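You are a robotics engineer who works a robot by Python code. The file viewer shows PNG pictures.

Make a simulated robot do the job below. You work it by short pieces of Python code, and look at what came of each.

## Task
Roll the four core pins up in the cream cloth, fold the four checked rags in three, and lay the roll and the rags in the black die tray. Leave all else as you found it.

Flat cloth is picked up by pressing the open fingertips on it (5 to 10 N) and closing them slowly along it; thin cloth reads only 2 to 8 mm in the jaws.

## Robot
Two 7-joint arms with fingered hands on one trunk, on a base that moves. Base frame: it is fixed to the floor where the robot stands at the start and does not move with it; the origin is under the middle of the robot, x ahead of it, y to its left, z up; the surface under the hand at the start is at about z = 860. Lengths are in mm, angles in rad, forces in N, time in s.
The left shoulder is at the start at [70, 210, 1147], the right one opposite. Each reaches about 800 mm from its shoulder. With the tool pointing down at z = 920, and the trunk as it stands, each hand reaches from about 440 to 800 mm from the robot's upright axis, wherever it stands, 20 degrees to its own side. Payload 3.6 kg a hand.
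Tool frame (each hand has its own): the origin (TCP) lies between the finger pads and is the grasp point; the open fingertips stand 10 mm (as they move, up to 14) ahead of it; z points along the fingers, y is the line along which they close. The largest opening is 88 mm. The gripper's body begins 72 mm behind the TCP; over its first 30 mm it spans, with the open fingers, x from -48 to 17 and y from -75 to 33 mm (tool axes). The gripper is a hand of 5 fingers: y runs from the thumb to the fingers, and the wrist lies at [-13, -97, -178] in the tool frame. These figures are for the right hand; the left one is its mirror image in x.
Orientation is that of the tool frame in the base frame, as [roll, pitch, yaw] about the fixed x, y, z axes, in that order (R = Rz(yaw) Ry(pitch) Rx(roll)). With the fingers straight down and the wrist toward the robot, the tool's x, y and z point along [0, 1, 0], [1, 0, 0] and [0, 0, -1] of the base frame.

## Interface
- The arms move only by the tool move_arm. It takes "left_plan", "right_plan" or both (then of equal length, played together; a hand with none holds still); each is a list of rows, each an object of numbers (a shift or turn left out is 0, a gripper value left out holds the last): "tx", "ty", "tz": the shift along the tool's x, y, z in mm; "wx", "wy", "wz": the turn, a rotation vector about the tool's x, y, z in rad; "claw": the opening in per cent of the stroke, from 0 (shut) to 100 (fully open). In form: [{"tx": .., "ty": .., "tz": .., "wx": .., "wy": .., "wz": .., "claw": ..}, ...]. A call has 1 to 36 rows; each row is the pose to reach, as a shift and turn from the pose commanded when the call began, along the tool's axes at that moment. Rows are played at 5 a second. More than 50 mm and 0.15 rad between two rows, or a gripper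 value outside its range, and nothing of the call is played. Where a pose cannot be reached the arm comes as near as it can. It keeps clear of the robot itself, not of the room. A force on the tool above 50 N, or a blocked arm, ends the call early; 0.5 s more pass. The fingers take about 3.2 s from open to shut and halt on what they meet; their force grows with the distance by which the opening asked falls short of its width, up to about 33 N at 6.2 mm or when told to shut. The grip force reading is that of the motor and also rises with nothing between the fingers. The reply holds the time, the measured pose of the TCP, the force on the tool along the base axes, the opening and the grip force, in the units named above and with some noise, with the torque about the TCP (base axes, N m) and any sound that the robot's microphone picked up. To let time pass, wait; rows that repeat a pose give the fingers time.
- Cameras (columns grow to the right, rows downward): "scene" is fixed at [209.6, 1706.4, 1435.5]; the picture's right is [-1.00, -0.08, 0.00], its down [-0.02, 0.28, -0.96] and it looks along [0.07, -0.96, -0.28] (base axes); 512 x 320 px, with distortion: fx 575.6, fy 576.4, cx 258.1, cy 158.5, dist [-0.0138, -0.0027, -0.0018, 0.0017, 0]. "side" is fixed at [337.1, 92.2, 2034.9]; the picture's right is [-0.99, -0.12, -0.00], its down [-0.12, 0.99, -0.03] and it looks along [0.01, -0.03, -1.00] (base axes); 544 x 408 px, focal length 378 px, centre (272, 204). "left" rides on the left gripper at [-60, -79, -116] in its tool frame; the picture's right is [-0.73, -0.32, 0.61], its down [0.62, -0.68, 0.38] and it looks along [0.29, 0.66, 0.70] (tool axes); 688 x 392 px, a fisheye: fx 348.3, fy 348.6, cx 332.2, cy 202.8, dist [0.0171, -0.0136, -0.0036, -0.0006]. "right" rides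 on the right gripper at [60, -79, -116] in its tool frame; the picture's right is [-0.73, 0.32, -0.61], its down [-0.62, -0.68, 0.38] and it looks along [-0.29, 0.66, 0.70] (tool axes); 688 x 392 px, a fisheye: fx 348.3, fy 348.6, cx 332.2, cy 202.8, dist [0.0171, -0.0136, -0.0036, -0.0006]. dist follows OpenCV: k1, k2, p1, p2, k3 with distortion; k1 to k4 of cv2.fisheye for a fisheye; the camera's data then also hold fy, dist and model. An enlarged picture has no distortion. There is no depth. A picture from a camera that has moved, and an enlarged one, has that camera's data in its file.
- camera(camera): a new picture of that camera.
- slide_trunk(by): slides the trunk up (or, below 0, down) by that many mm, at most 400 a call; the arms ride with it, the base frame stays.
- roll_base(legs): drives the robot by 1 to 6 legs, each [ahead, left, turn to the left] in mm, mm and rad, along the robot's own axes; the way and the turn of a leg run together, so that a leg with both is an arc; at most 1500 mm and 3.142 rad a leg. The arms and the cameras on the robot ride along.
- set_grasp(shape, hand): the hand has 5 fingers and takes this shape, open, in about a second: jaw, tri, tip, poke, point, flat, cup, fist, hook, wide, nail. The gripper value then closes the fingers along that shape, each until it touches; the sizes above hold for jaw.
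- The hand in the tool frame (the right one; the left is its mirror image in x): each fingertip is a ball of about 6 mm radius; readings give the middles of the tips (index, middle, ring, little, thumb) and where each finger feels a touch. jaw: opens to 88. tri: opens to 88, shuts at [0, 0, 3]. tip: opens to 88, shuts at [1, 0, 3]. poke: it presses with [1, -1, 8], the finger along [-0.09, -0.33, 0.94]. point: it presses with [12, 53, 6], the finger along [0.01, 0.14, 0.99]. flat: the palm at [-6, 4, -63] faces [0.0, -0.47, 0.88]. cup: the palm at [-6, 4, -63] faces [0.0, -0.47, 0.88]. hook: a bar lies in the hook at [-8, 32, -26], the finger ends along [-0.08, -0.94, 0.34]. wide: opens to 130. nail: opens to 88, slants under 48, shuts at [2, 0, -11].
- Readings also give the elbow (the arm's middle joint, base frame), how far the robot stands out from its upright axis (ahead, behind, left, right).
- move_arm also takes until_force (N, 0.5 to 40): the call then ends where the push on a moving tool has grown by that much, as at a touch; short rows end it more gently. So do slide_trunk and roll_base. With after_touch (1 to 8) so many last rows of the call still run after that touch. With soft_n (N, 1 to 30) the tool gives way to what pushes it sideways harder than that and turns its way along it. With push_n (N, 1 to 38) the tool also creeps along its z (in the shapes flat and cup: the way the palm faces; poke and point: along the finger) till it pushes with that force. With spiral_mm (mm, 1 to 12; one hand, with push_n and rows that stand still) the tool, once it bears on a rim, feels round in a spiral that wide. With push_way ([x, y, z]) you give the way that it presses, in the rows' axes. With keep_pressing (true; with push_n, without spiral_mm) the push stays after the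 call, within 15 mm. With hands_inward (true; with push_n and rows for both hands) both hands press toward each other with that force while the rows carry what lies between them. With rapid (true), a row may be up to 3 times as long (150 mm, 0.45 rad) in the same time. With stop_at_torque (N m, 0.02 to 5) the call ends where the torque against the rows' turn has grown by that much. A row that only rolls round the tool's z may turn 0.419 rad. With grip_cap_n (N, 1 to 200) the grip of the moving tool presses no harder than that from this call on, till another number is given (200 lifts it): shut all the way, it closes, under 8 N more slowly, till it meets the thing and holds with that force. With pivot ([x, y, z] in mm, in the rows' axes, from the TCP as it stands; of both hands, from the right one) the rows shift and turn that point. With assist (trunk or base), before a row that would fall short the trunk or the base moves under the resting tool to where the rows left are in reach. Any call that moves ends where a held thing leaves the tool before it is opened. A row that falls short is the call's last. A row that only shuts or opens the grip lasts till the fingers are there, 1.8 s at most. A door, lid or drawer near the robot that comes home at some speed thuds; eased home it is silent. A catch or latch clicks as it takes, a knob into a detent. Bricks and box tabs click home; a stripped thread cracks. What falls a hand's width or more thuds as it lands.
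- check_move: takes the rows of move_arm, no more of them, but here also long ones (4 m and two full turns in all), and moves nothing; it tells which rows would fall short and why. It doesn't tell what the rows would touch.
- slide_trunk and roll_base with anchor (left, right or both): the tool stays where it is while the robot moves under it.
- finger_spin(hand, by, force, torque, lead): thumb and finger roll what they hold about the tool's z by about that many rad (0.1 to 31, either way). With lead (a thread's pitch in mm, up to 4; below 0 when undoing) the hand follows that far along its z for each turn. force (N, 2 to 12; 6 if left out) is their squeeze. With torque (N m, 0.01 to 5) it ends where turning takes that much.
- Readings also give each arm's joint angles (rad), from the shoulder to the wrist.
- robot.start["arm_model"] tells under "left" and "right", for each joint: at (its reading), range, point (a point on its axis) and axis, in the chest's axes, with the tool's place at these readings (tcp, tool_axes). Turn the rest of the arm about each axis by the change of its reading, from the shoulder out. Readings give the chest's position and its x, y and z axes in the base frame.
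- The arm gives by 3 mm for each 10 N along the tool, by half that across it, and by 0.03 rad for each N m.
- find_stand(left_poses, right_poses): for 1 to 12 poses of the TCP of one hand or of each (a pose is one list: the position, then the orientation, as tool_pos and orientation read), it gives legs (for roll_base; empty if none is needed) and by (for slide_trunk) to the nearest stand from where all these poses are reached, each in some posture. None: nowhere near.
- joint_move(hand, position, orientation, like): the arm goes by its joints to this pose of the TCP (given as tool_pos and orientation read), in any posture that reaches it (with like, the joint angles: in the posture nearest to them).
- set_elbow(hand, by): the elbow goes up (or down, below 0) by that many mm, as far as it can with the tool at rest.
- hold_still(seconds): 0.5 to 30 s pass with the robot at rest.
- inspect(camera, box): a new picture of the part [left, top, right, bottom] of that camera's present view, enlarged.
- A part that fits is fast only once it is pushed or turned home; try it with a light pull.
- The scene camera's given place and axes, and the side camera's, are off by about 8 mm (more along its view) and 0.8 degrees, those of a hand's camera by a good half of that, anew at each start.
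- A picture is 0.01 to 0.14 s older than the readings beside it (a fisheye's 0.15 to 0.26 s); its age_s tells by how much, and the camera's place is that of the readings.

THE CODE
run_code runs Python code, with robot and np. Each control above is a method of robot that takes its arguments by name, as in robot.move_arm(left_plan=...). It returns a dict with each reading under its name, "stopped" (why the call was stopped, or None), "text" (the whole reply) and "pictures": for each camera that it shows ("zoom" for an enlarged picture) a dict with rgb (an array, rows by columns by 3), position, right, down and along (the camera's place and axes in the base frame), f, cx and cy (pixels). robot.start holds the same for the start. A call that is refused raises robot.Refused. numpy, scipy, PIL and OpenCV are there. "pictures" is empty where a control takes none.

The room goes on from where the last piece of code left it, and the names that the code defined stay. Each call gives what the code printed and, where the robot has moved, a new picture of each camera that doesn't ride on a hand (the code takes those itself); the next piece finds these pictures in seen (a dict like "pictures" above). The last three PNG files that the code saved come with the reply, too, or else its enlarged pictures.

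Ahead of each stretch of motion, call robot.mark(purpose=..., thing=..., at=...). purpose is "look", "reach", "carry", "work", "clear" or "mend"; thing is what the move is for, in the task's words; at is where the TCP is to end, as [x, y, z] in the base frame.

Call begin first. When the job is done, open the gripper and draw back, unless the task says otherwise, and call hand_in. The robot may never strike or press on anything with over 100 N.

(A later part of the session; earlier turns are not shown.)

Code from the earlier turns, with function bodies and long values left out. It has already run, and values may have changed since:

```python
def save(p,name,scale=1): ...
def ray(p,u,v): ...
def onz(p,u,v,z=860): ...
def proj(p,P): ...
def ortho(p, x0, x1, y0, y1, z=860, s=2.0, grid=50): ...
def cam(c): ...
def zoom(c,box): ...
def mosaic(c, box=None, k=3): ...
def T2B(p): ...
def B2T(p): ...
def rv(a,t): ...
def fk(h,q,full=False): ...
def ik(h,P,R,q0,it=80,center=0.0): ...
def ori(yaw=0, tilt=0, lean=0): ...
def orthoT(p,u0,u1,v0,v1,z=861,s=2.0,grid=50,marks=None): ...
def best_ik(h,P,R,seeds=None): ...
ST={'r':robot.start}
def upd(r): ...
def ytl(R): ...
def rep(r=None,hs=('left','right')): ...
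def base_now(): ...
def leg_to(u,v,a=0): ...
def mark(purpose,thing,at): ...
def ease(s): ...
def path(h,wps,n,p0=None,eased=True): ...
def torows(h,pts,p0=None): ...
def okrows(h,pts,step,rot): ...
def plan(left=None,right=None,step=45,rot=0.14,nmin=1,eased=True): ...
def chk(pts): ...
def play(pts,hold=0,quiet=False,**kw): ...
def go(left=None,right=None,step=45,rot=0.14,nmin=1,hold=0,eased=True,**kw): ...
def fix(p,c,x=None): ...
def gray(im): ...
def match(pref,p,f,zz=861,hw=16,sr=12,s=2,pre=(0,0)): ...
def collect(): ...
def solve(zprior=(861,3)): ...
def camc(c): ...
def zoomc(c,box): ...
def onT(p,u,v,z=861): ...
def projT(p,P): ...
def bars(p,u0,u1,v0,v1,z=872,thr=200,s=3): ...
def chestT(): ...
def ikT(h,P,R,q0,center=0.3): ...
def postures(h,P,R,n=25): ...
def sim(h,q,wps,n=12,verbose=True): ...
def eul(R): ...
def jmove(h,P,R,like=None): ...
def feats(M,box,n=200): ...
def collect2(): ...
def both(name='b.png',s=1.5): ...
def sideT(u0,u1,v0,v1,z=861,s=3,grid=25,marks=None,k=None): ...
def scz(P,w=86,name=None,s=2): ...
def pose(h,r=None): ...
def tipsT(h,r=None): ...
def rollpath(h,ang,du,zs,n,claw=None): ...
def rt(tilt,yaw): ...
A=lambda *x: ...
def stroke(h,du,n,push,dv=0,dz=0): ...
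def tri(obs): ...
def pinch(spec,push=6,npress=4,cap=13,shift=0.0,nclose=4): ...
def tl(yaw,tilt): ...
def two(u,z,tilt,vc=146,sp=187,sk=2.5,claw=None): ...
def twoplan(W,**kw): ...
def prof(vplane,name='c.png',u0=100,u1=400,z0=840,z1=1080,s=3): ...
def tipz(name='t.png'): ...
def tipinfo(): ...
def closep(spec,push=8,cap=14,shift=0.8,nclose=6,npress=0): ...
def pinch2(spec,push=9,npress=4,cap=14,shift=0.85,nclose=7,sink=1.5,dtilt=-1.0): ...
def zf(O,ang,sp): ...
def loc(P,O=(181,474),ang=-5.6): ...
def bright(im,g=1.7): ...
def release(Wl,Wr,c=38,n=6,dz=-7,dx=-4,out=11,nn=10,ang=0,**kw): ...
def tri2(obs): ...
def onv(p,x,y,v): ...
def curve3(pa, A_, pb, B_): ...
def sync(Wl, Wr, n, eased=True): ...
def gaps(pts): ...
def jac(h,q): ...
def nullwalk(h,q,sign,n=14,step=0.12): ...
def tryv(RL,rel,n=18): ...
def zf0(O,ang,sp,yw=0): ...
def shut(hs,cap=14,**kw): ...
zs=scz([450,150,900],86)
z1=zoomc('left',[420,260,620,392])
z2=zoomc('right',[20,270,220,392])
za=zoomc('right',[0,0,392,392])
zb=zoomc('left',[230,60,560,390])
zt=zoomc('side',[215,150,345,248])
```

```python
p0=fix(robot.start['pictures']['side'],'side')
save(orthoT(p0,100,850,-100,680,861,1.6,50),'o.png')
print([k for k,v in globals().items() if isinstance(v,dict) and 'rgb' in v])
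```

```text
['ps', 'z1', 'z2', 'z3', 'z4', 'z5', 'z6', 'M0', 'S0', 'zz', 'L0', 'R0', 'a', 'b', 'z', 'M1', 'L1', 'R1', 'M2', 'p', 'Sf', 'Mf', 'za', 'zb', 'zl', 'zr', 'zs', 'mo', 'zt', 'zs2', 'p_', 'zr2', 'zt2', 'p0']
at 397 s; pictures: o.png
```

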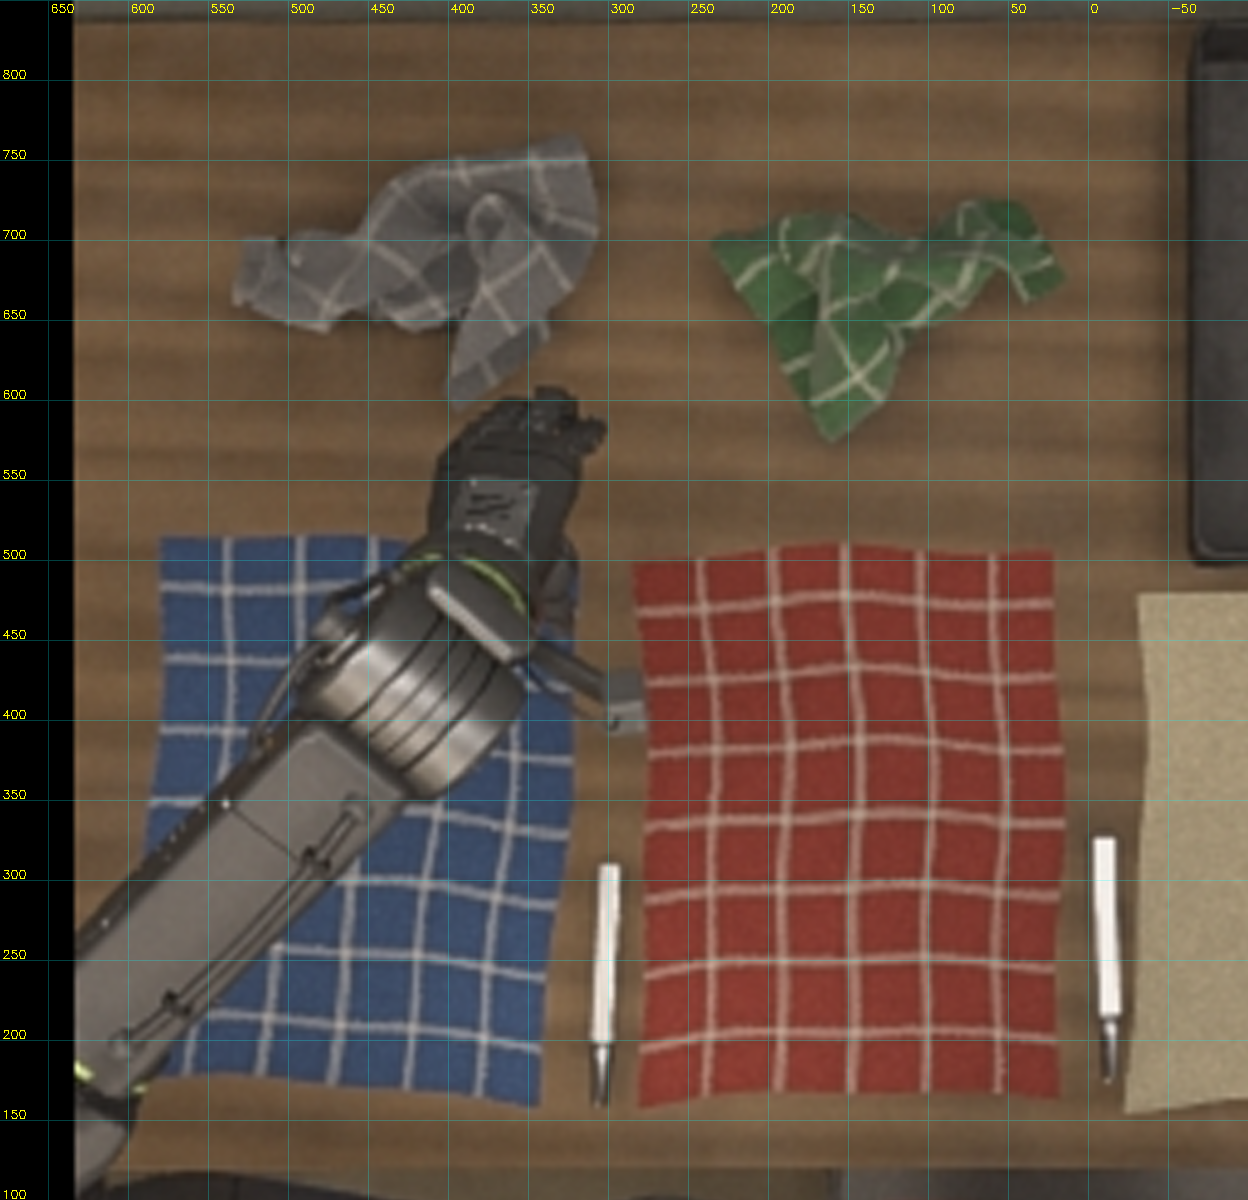

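```python
def fg(O,ang,sp,dzl=-9,dzr=16):
    Rz=rv([0,0,1],np.radians(ang)); O=A(O[0],O[1],0)
    def f(x,z,tl,tr,own=-12,k=1.0,dy=0,xl=0,zl=0):
        dl,dr=dzl*k+zl,dzr*k; s=np.sqrt(sp**2-(dr-dl)**2-xl**2)
        return ((O+Rz@A(x+xl,dy+s/2,0)+A(0,0,z+dl),Rz@rv([0,1,0],np.radians(tl))@ori(-92,own),None),(O+Rz@A(x,dy-s/2,0)+A(0,0,z+dr),Rz@rt(tr,6),None))
    return f
F=fg((447,143),0,208)
W=[F(5,1192,-18,-16)]
pts=twoplan(W,nmin=4); print(gaps(pts)); chk(pts)
full=[F(5,1192,-18,-16),F(35,1165,-18,-16),F(88,1100,-15,-12),F(130,1028,-10,-8),F(85,1022,-10,-8),F(42,1009,-10,-8),F(14,1007,-10,-8),F(-8,976,-6,-5),F(-10,945,0,2),F(38,910,5,20,own=-6,k=0.5),F(90,880,0,36,own=0,k=0,xl=8,zl=6)]
for i,h in enumerate(('left','right')):
    print(h); sim(h,np.array(ST['r'][h+'_joint angles']),[w[i] for w in full],n=5)
```

```text
[210. 209. 208. 208.]
check: every row is in reach
left fingertips at the last pose, as now bent (base frame): [[416.0, 288.0, 1180.0], [429.0, 291.0, 1185.0], [442.0, 296.0, 1191.0], [451.0, 297.0, 1204.0], [420.0, 297.0, 1184.0]]
right fingertips at the last pose, as now bent (base frame): [[451.0, 98.0, 1206.0], [447.0, 82.0, 1206.0], [448.0, 68.0, 1208.0], [450.0, 57.0, 1218.0], [441.0, 92.0, 1205.0]]
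left
   [ 452.   246.2 1183. ] [-95.7 -10.8  18.3] [1.54, 1.12, -1.39, 2.1, 1.99, -0.89, -0.87] err 0.0 margin 0.29
   [ 482.   246.2 1156. ] [-95.7 -10.8  18.3] [1.43, 1.06, -1.34, 1.98, 1.96, -0.89, -0.95] err 0.0 margin 0.44
   [ 535.   246.2 1091. ] [-95.1 -11.1  15.3] [1.28, 0.9, -1.32, 1.7, 1.98, -0.92, -1.14] err 0.0 margin 0.49
   [ 577.   246.2 1019. ] [-94.1 -11.5  10.2] [1.17, 0.71, -1.29, 1.33, 2.03, -1.01, -1.34] err 0.0 margin 0.41
   [ 532.   246.2 1013. ] [-94.1 -11.5  10.2] [1.1, 0.83, -1.28, 1.57, 1.96, -0.93, -1.24] err 0.0 margin 0.43
   [ 489.   246.2 1000. ] [-94.1 -11.5  10.2] [1.01, 0.93, -1.26, 1.76, 1.88, -0.86, -1.16] err 0.0 margin 0.50
   [461.  246.2 998. ] [-94.1 -11.5  10.2] [0.96, 0.99, -1.24, 1.87, 1.82, -0.82, -1.1] err 0.0 margin 0.56
   [439.  246.2 967. ] [-93.3 -11.7   6.1] [0.87, 0.98, -1.23, 1.87, 1.82, -0.82, -1.11] err 0.0 margin 0.59
   [437.  246.2 936. ] [-92. -12.   0.] [0.83, 0.92, -1.23, 1.74, 1.87, -0.88, -1.16] err 0.0 margin 0.53
   [485.  246.8 905.5] [-91.5  -6.2  -5. ] [0.96, 0.73, -1.34, 1.42, 1.91, -1.0, -1.19] err 0.0 margin 0.41
   [545.  246.9 886. ] [-92.   0.   0.] [1.05, 0.56, -1.41, 1.14, 1.87, -1.0, -1.29] err 0.0 margin 0.41
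right
   [ 452.    39.8 1208. ] [  6.2 -15.9  -1.7] [2.35, 0.66, -2.1, 2.42, 0.99, -1.21, 1.8] err 0.0 margin 0.09
   [ 482.    39.8 1181. ] [  6.2 -15.9  -1.7] [2.22, 0.65, -2.12, 2.34, 0.87, -1.18, 1.78] err 0.0 margin 0.11
   [ 535.    39.8 1116. ] [  6.1 -11.9  -1.3] [1.93, 0.64, -2.05, 2.1, 0.77, -1.12, 1.65] err 0.0 margin 0.22
   [ 577.    39.8 1044. ] [ 6.1 -8.  -0.8] [1.64, 0.6, -1.92, 1.85, 0.7, -1.05, 1.49] err 0.0 margin 0.30
   [ 532.    39.8 1038. ] [ 6.1 -8.  -0.8] [1.62, 0.65, -1.93, 2.03, 0.62, -1.15, 1.58] err 0.0 margin 0.26
   [ 489.    39.8 1025. ] [ 6.1 -8.  -0.8] [1.64, 0.66, -2.01, 2.18, 0.54, -1.23, 1.72] err 0.0 margin 0.19
   [ 461.    39.8 1023. ] [ 6.1 -8.  -0.8] [1.69, 0.65, -2.09, 2.27, 0.51, -1.27, 1.83] err 0.0 margin 0.14
   [439.   39.8 992. ] [ 6.  -5.  -0.5] [1.62, 0.64, -2.12, 2.28, 0.47, -1.28, 1.86] err 0.0 margin 0.13
   [437.   39.8 961. ] [6.  2.  0.2] [1.53, 0.65, -2.07, 2.18, 0.56, -1.2, 1.76] err 0.0 margin 0.15
   [485.   39.2 918. ] [ 6.4 19.9  2.2] [1.42, 0.56, -1.93, 1.73, 1.06, -1.02, 1.28] err 0.0 margin 0.27
   [537.   39.1 880. ] [ 7.4 35.8  4.3] [1.3, 0.31, -1.84, 1.07, 1.54, -1.08, 0.7] err 0.0 margin 0.33
at 397 s; pictures: scene, side
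```

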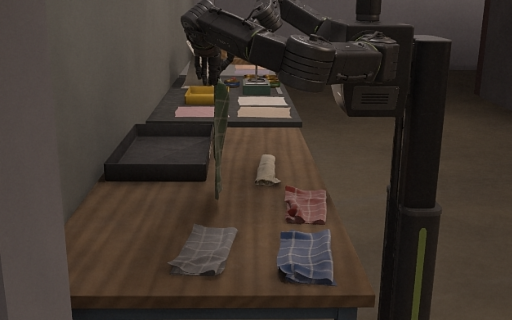

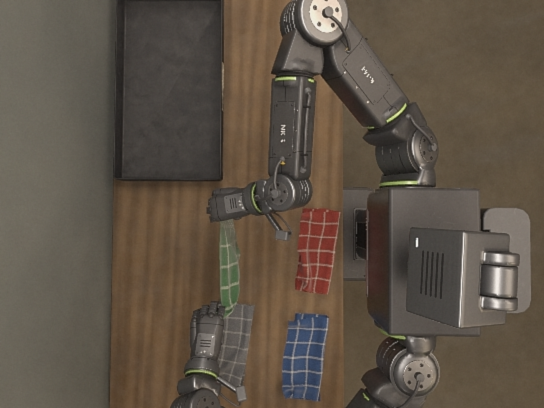

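```python
mark('work','green checked rag',W[0][1][0])
r=play(pts,hold=2)
zs=scz([450,150,890],86); save(bright(zs['rgb'],1.6),'s.png',2)
z1=zoomc('left',[380,192,580,392]); z2=zoomc('right',[20,192,220,392])
save(np.hstack([z1['rgb'],z2['rgb']]),'t2.png',1.0)
```

```text
t 398.0 stopped: None
  left [ 451.9  246.7 1183.1] ytl [-95.4 -10.8  18. ] F [ 0.9 -2.2 -0.7] w 5.8 gf 13.5 q [1.57, 1.13, -1.41, 2.1, 2.0, -0.88, -0.86]
  right [ 452.9   40.  1207.8] ytl [  6.3 -16.   -1.8] F [0.4 1.2 0.2] w 0.1 gf 14.1 q [2.27, 0.69, -2.02, 2.43, 0.98, -1.27, 1.76]
  | left_mean force: [1.23, -2.21, -0.79] | right_mean force: [0.35, 1.52, -0.66] | left joints allow a turn about the tool's z of: [2.443, -1.222] | right joints allow a turn about the tool's z of: [2.094, -3.142] | stops so far: 1
at 399 s; pictures: scene, side, s.png, t2.png
```

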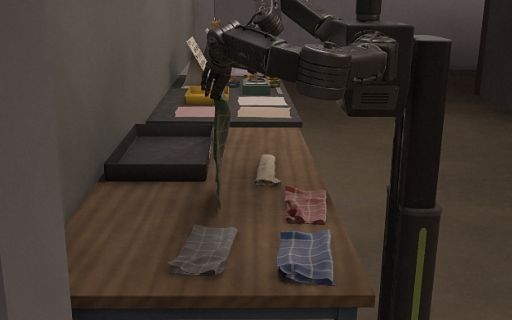

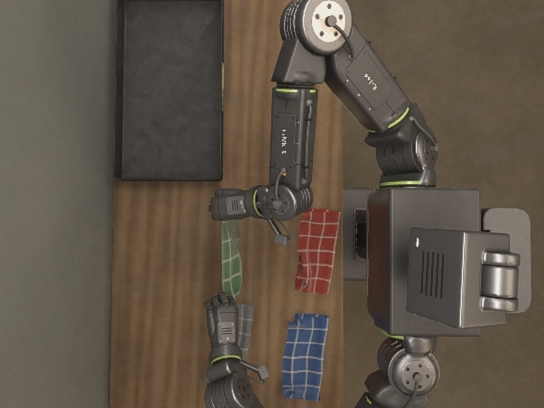

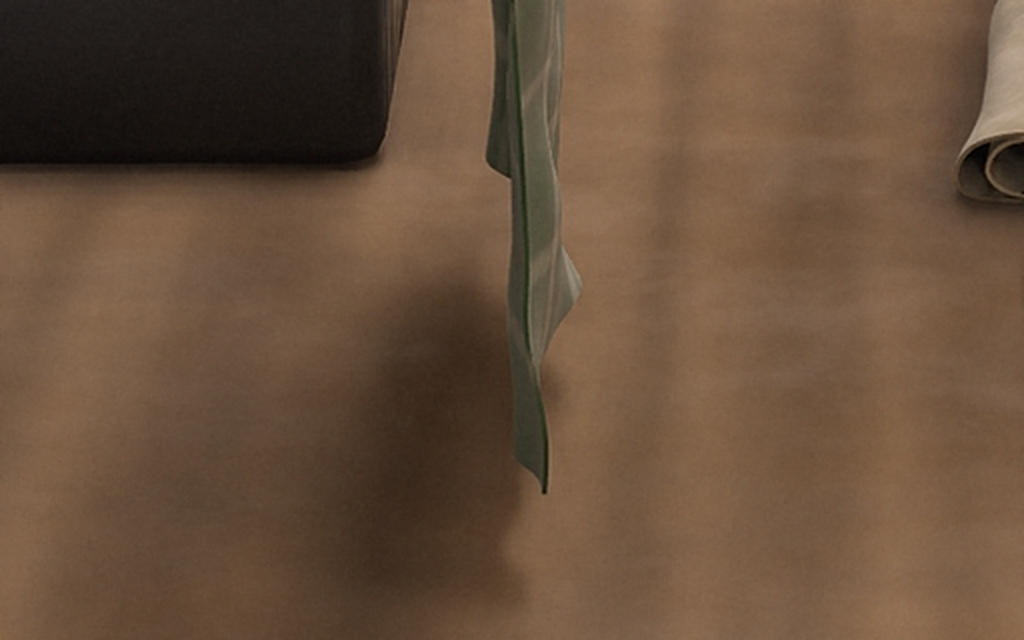

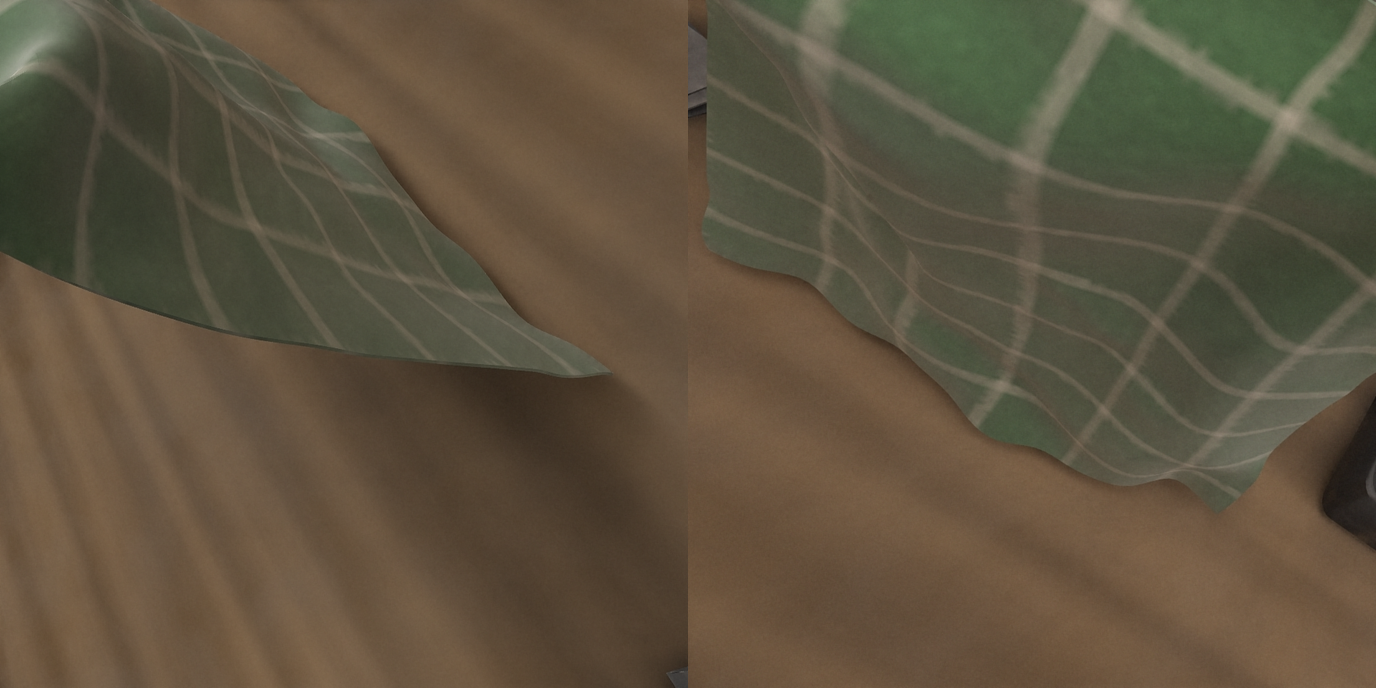

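```python
PL=tri2([(zs,(545/2,493/2)),(z1,(610,372))])
PR=tri2([(zs,(487/2,160/2)),(z2,(1221-688,513))])
PM=tri2([(zs,(582/2,290/2)),(z2,(978-688,430)),(z1,(362,130))])
```

```text
[440.6 245.5 883.9] [[-0.1, -0.0], [-0.0, -0.0]]
[461.9 -10.2 877.1] [[2.8, 0.9], [2.4, -2.9]]
[436.4 113.1 883.8] [[-1.4, 3.0], [-0.3, -4.6], [-1.6, -6.2]]
at 399 s; pictures: none, as the robot has not moved
```

```python
zs=scz([450,150,890],86); save(bright(zs['rgb'],1.6),'s.png',2)
z1=zoomc('left',[380,192,580,392]); z2=zoomc('right',[20,192,220,392])
save(np.hstack([z1['rgb'],z2['rgb']]),'t2.png',1.0)
za=zoomc('right',[0,0,392,392]); save(bright(za['rgb'],1.4),'a.png',1.6)
```

```text
at 399 s; pictures: s.png, t2.png, a.png
```

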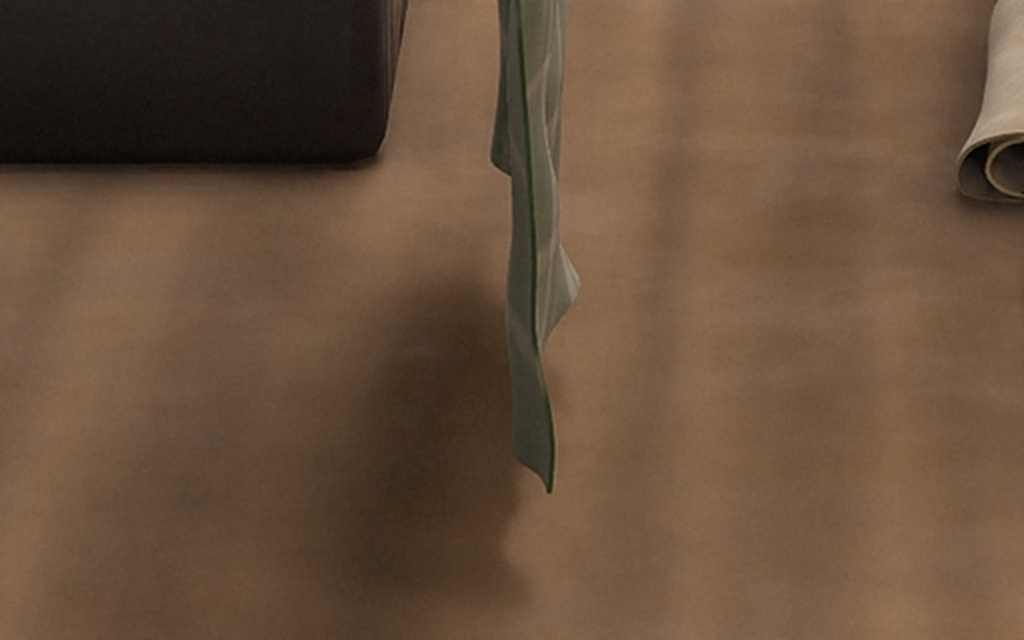

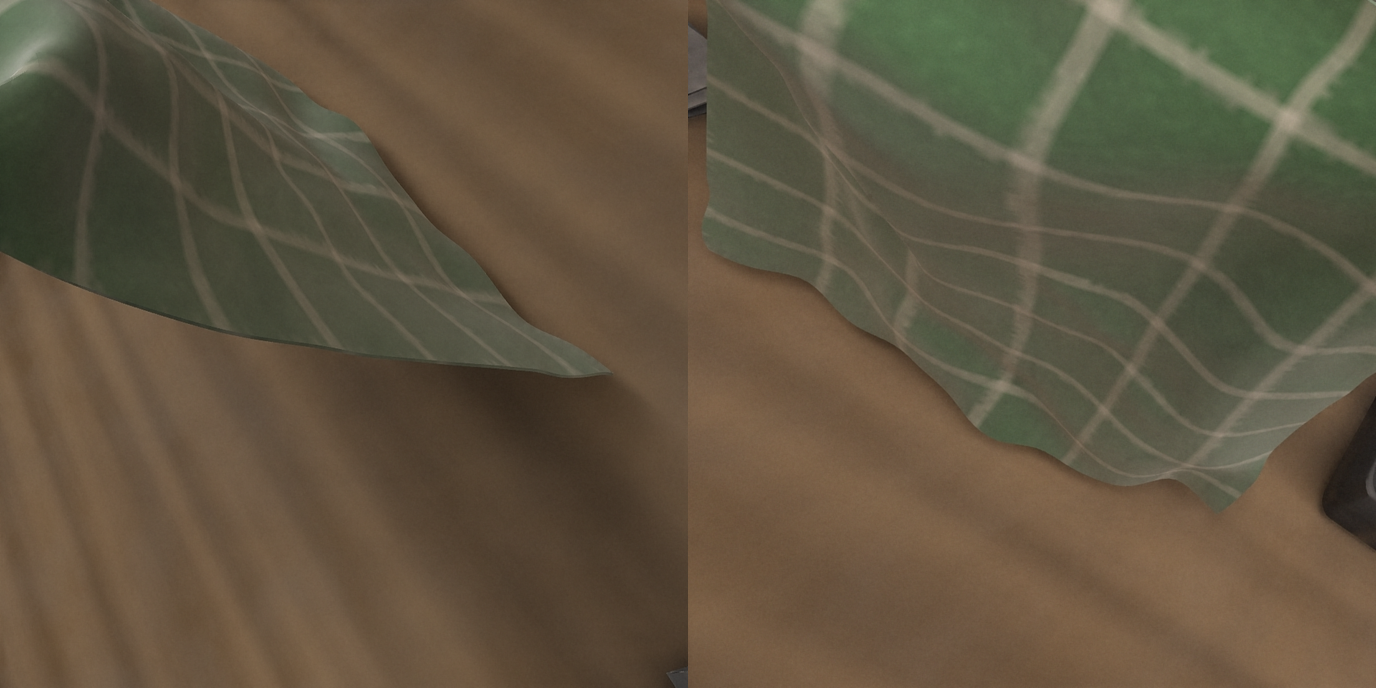

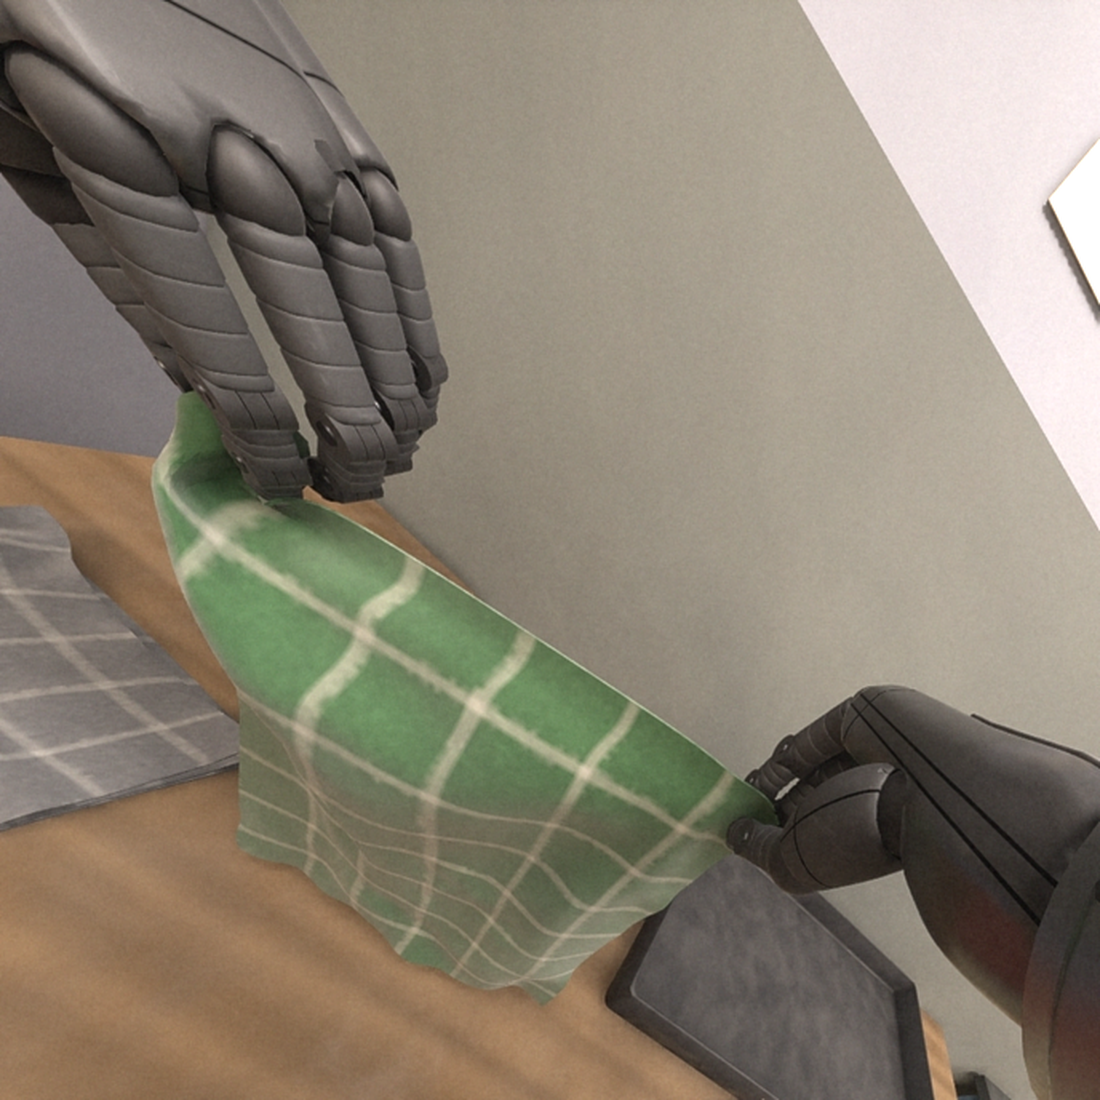

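```python
W=[F(15,1187,-18,-16,k=0.6),F(38,1163,-18,-16,k=0.6),F(88,1100,-15,-12,k=0.6),F(130,1028,-10,-8,k=0.6)]
pts=sync([w[0] for w in W],[w[1] for w in W],11); print(gaps(pts)); c=chk(pts)
assert 'every row' in c['text']
mark('work','green checked rag',W[-1][1][0])
r=play(pts,hold=1)
save(sideT(380,640,-70,350,861,2.5,25),'o.png')
p=prof(262,u0=380,u1=640,z0=840,z1=1080,s=3)
zl,zr=both()
```

```text
[208. 208. 208. 208. 208. 208. 208. 208. 208. 208. 208.]
check: every row is in reach
left fingertips at the last pose, as now bent (base frame): [[541.0, 303.0, 1021.0], [554.0, 305.0, 1024.0], [568.0, 310.0, 1028.0], [579.0, 311.0, 1040.0], [545.0, 312.0, 1024.0]]
right fingertips at the last pose, as now bent (base frame): [[574.0, 112.0, 1035.0], [570.0, 96.0, 1035.0], [572.0, 82.0, 1037.0], [575.0, 70.0, 1048.0], [564.0, 106.0, 1036.0]]
t 401.6 stopped: None
  left [ 577.6  245.8 1023.2] ytl [-94.6 -11.7  10.3] F [-0.  -1.9 -0.2] w 5.8 gf 14.4 q [1.27, 0.74, -1.45, 1.35, 2.15, -0.94, -1.38]
  right [ 576.4   38.3 1037. ] ytl [ 6.2 -8.1 -1.1] F [0.6 0.8 0. ] w 0.1 gf 14.5 q [1.83, 0.51, -2.2, 1.87, 0.71, -0.93, 1.7]
  | left joints allow a turn about the tool's z of: [0.873, -0.524] | right joints allow a turn about the tool's z of: [1.745, -0.698] | stops so far: 1
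at 402 s; pictures: scene, side, o.png, c.png, b.png
```

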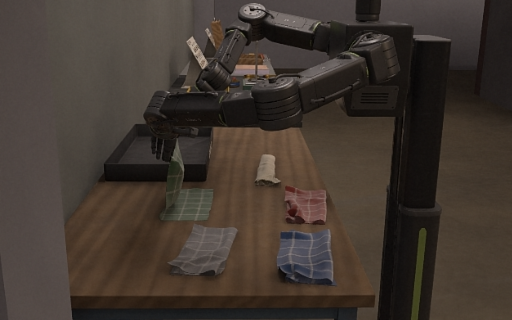

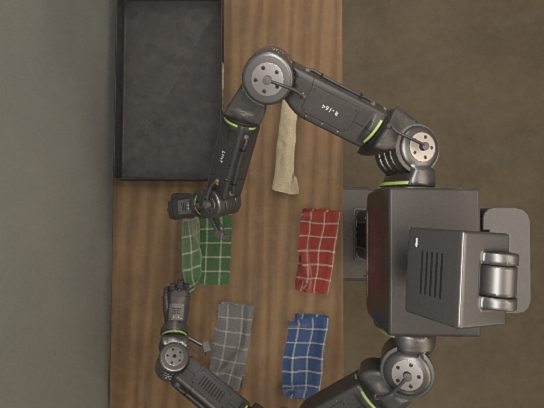

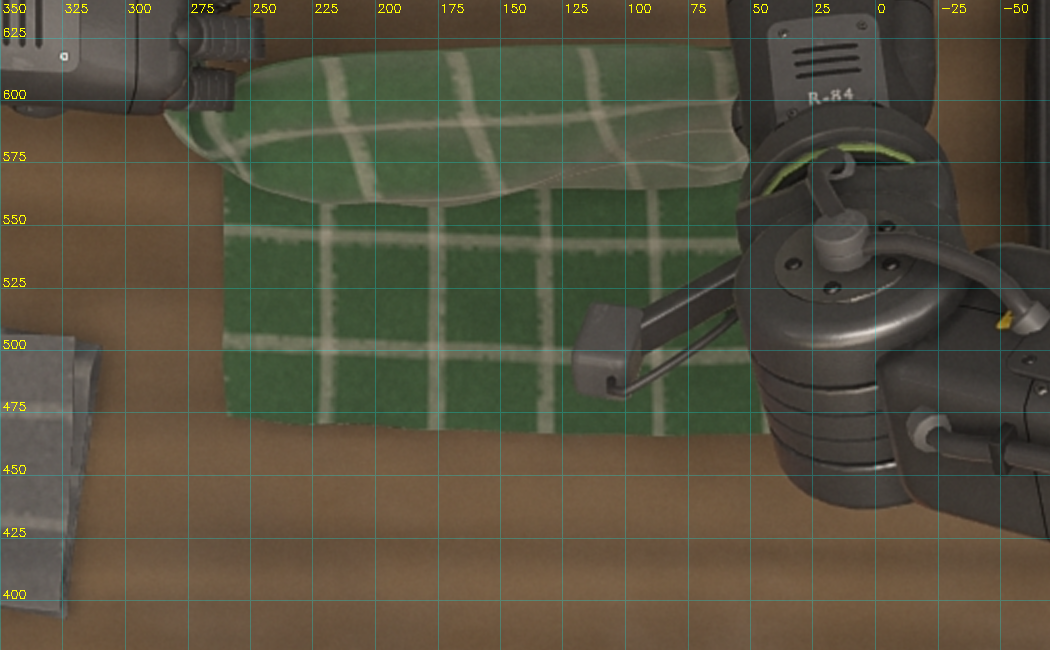

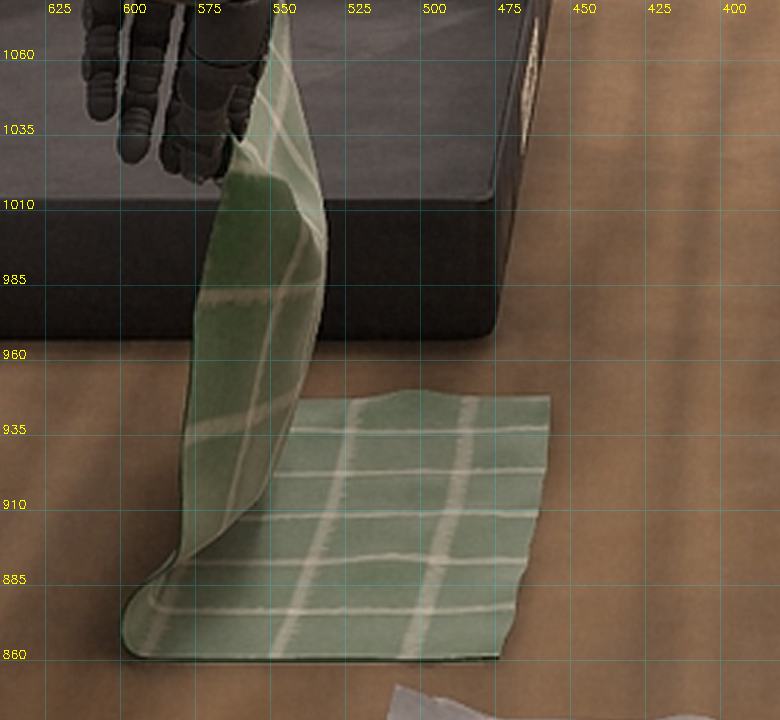

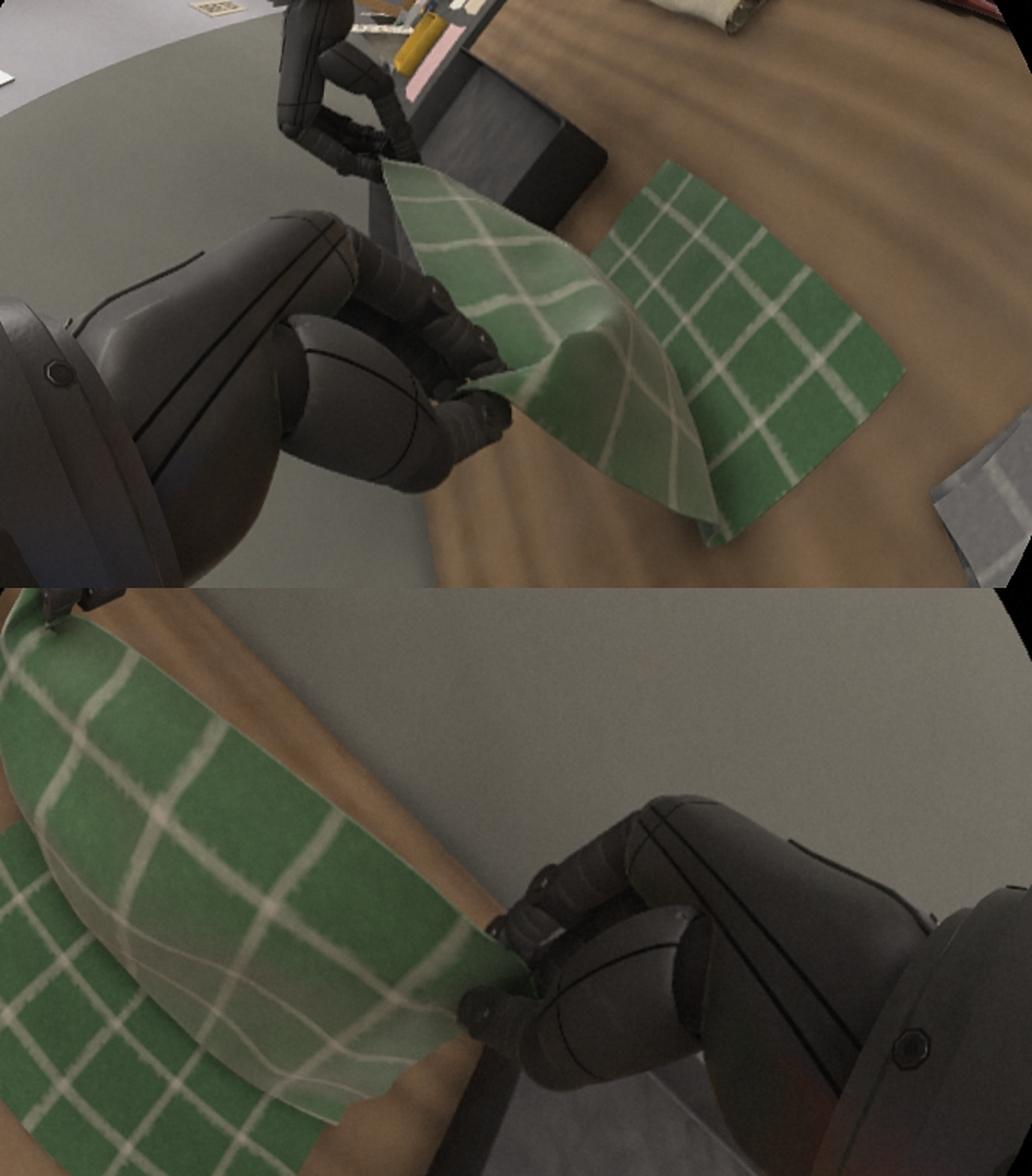

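```python
F=fg((470,130),-0.7,207)
W=[F(72,1024,-10,-8,k=0.6,dy=9),F(40,1014,-10,-8,k=0.6,dy=5),F(14,1007,-10,-8,k=0.6,dy=1)]
pts=sync([w[0] for w in W],[w[1] for w in W],7); print(gaps(pts)); c=chk(pts)
assert 'every row' in c['text']
mark('work','green checked rag',W[-1][1][0])
r=play(pts,hold=1)
save(sideT(380,640,-70,350,861,2.5,25),'o.png')
p=prof(262,u0=400,u1=640,z0=840,z1=1060,s=3)
zl,zr=both()
```

```text
[208. 207. 207. 207. 207. 207. 207.]
check: every row is in reach
left fingertips at the last pose, as now bent (base frame): [[451.0, 281.0, 999.0], [464.0, 282.0, 1002.0], [477.0, 287.0, 1006.0], [488.0, 288.0, 1018.0], [455.0, 289.0, 1002.0]]
right fingertips at the last pose, as now bent (base frame): [[483.0, 91.0, 1015.0], [478.0, 74.0, 1015.0], [479.0, 60.0, 1017.0], [482.0, 49.0, 1028.0], [472.0, 84.0, 1016.0]]
t 405.1 stopped: None
  left [ 485.1  233.3 1001.1] ytl [-94.5 -11.2  10.3] F [ 0.7 -1.6 -0.5] w 5.8 gf 14.4 q [1.23, 0.94, -1.55, 1.79, 1.98, -0.71, -1.17]
  right [ 483.2   26.9 1017. ] ytl [ 5.2 -7.8 -0.6] F [-0.   0.8  0.2] w 0.1 gf 14.2 q [1.8, 0.62, -2.23, 2.21, 0.52, -1.15, 1.89]
  | left joints allow a turn about the tool's z of: [2.618, -0.349] | right joints allow a turn about the tool's z of: [1.571, -0.873] | stops so far: 1
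at 405 s; pictures: scene, side, o.png, c.png, b.png
```

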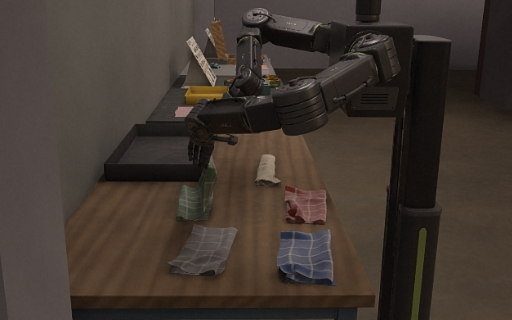

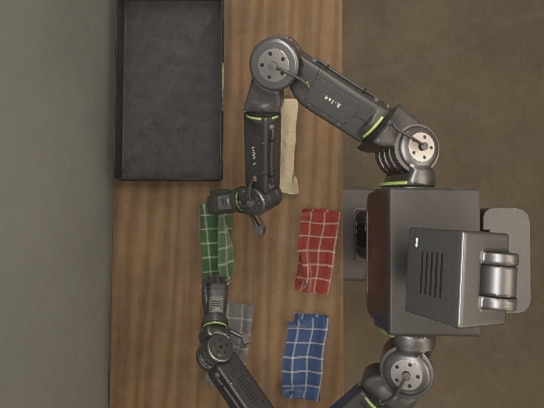

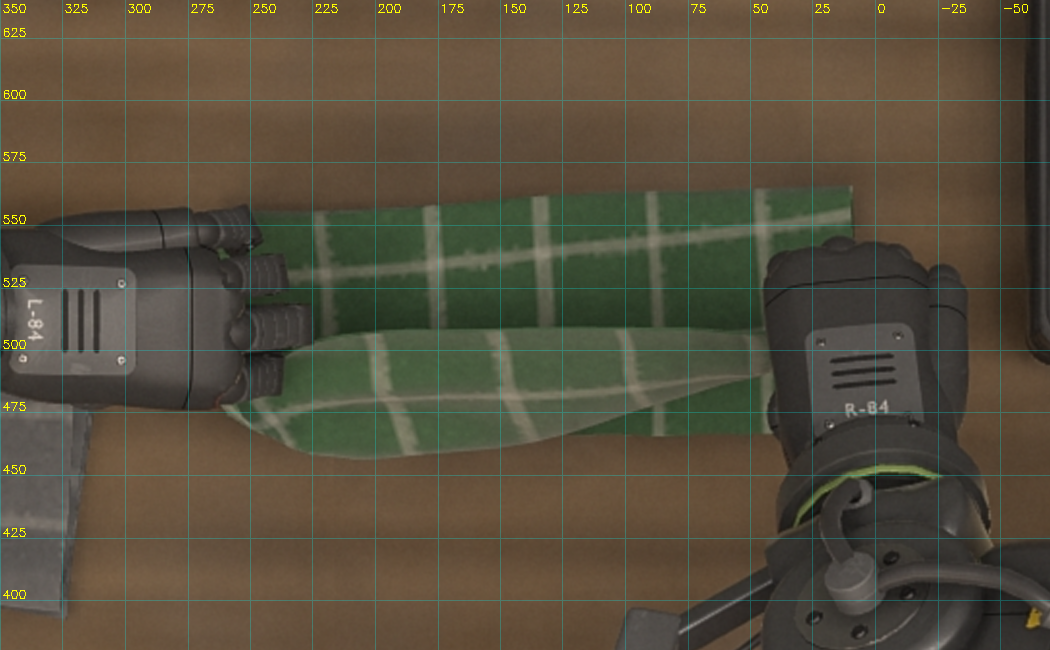

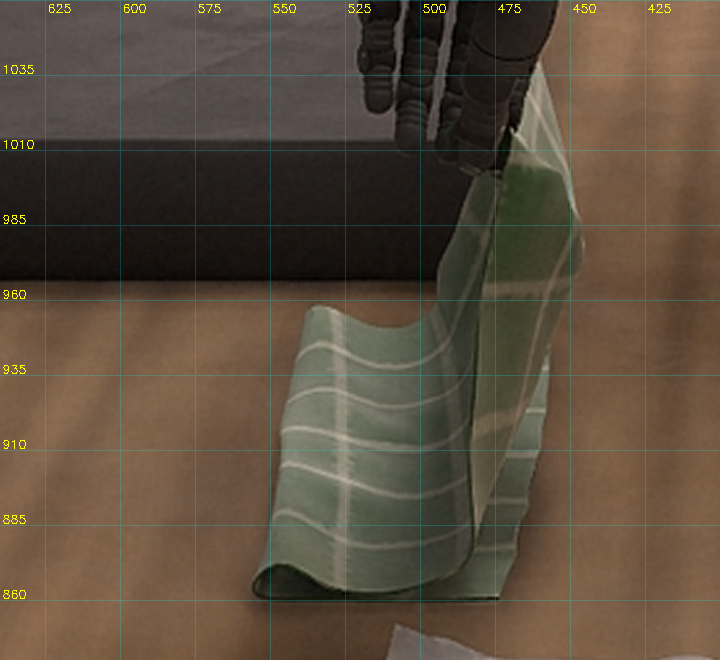

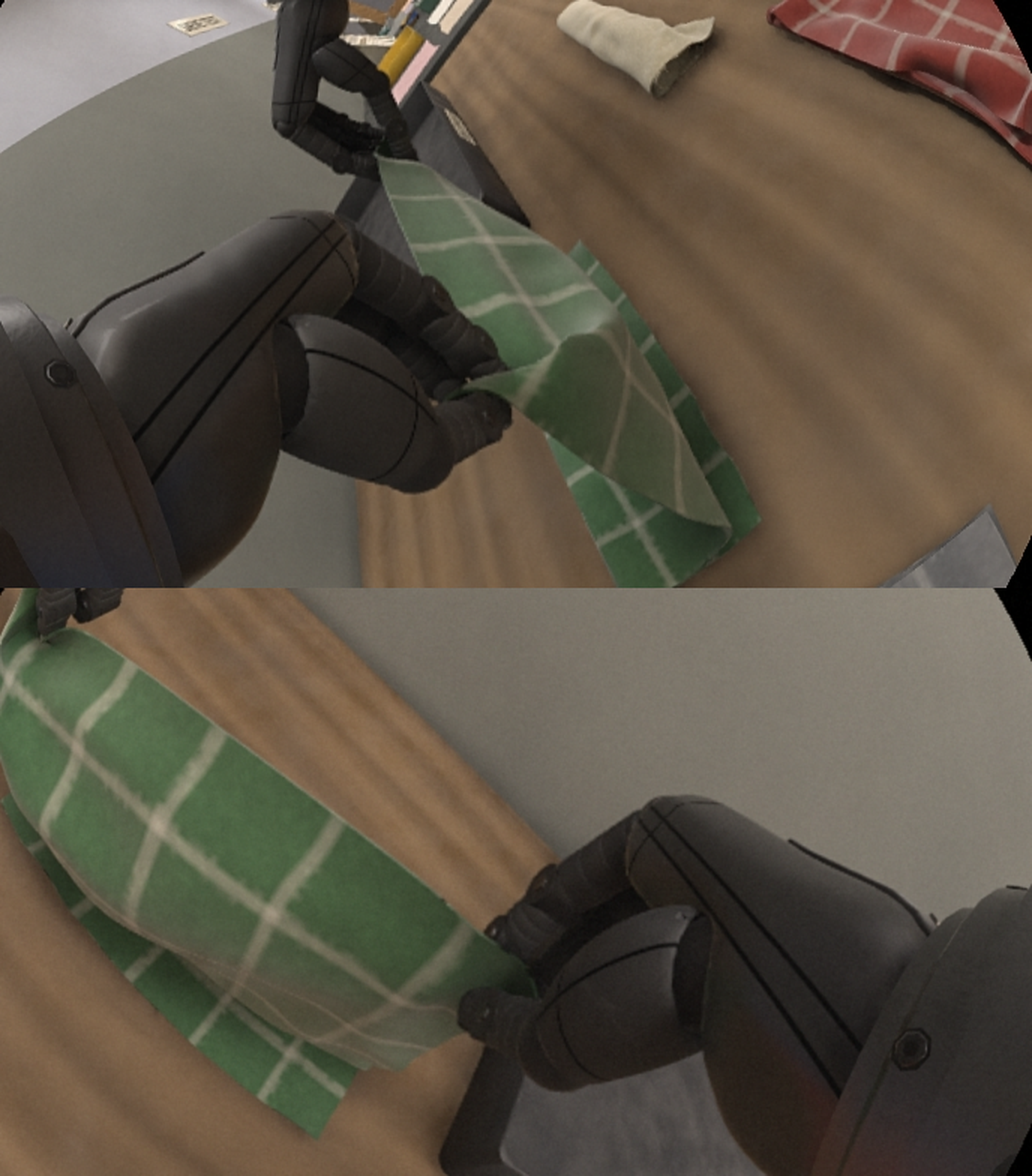

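```python
W=[F(62,1040,-10,-8,k=0.7,dy=7,xl=4),F(116,1056,-10,-8,k=0.75,dy=11,xl=8)]
pts=sync([w[0] for w in W],[w[1] for w in W],6); print(gaps(pts)); c=chk(pts)
assert 'every row' in c['text']
mark('mend','green checked rag',W[-1][1][0])
r=play(pts,hold=0)
p=prof(262,u0=400,u1=640,z0=840,z1=1080,s=3)
save(sideT(380,640,-70,350,861,2.5,25),'o.png')
```

```text
[207. 207. 207. 207. 207. 207.]
check: every row is in reach
left fingertips at the last pose, as now bent (base frame): [[559.0, 303.0, 1047.0], [573.0, 304.0, 1050.0], [586.0, 309.0, 1054.0], [597.0, 310.0, 1066.0], [563.0, 311.0, 1050.0]]
right fingertips at the last pose, as now bent (base frame): [[582.0, 112.0, 1066.0], [578.0, 96.0, 1066.0], [579.0, 82.0, 1068.0], [582.0, 70.0, 1079.0], [572.0, 106.0, 1067.0]]
t 406.9 stopped: None
  left [ 595.6  242.4 1049.4] ytl [-94.7 -11.6  10.2] F [-0.5 -2.2 -1.4] w 5.8 gf 13.2 q [1.32, 0.69, -1.43, 1.27, 2.16, -1.01, -1.37]
  right [ 584.7   36.8 1068.5] ytl [ 5.3 -8.  -0.8] F [ 0.5  1.4 -0.1] w 0.1 gf 14.1 q [1.88, 0.53, -2.15, 1.86, 0.81, -0.94, 1.62]
  | left joints allow a turn about the tool's z of: [0.524, -0.698] | right joints allow a turn about the tool's z of: [1.745, -0.698] | stops so far: 1
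at 407 s; pictures: scene, side, c.png, o.png
```

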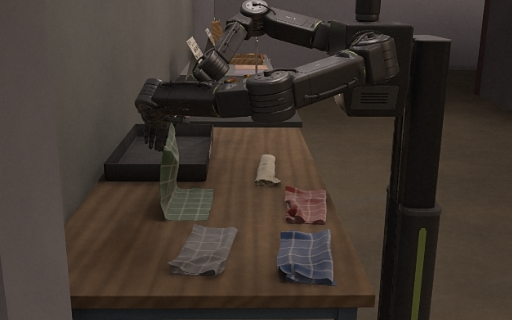

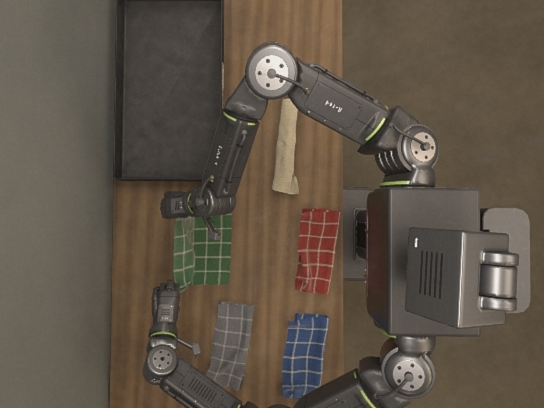

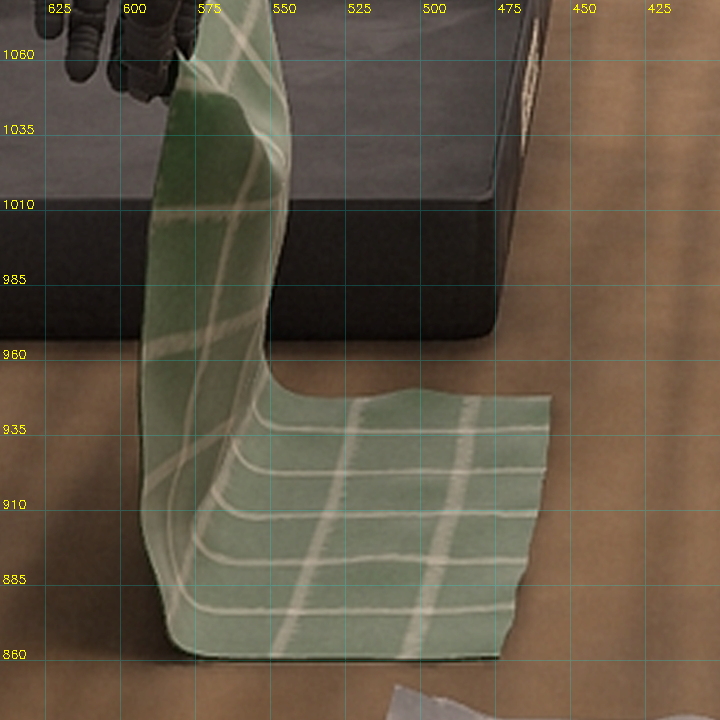

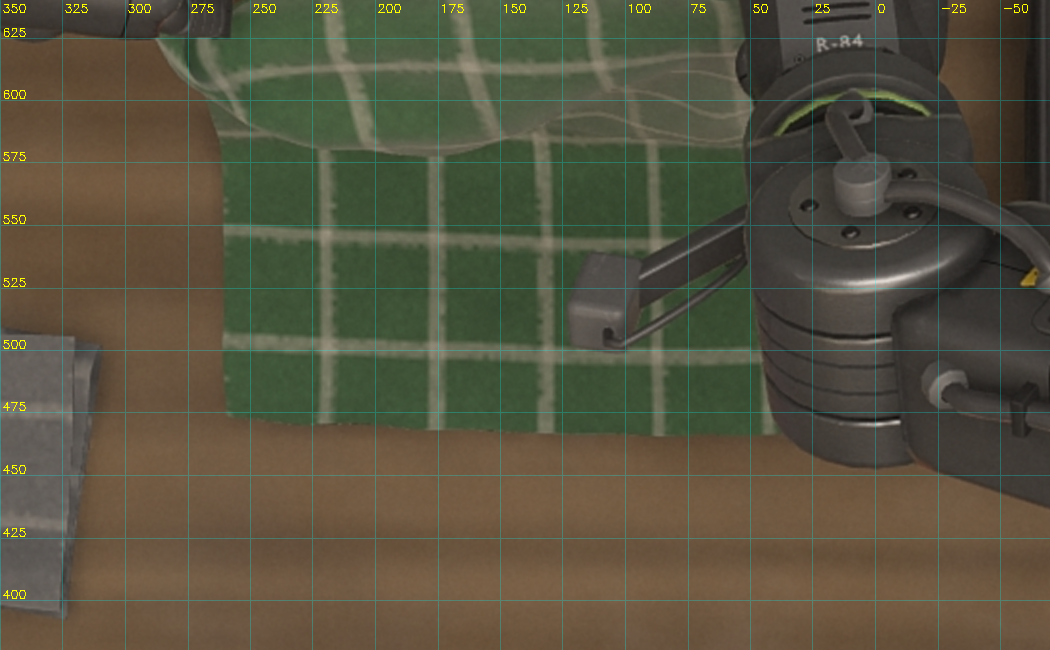

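```python
W=[F(78,1030,-10,-8,k=0.8,dy=10,xl=11),F(40,995,-10,-8,k=0.8,dy=8,xl=12),F(6,962,-8,-5,k=0.8,dy=6,xl=12)]
pts=sync([w[0] for w in W],[w[1] for w in W],8); print(gaps(pts)); c=chk(pts)
assert 'every row' in c['text']
mark('work','green checked rag',W[-1][1][0])
r=play(pts,hold=0)
p=prof(262,u0=400,u1=640,z0=840,z1=1040,s=3)
save(sideT(380,640,-70,350,861,2.5,25),'o.png')
zl,zr=both()
```

```text
[207. 207. 207. 207. 207. 207. 207. 207.]
check: every row is in reach
left fingertips at the last pose, as now bent (base frame): [[454.0, 287.0, 952.0], [468.0, 288.0, 955.0], [481.0, 293.0, 959.0], [493.0, 294.0, 970.0], [458.0, 295.0, 956.0]]
right fingertips at the last pose, as now bent (base frame): [[474.0, 95.0, 972.0], [469.0, 79.0, 973.0], [471.0, 65.0, 975.0], [474.0, 54.0, 985.0], [463.0, 89.0, 973.0]]
t 409.5 stopped: None
  left [489.5 239.2 954.3] ytl [-94.2 -11.7   8.5] F [-0.2 -2.2 -0.9] w 5.8 gf 13.7 q [1.13, 0.89, -1.54, 1.67, 2.05, -0.71, -1.31]
  right [474.4  33.3 974.6] ytl [ 5.3 -5.  -0.6] F [0.6 1.4 0. ] w 0.1 gf 13.9 q [1.69, 0.58, -2.24, 2.15, 0.47, -1.14, 1.92]
  | left joints allow a turn about the tool's z of: [2.443, -0.349] | right joints allow a turn about the tool's z of: [1.571, -1.047] | stops so far: 1
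at 409 s; pictures: scene, side, c.png, o.png, b.png
```

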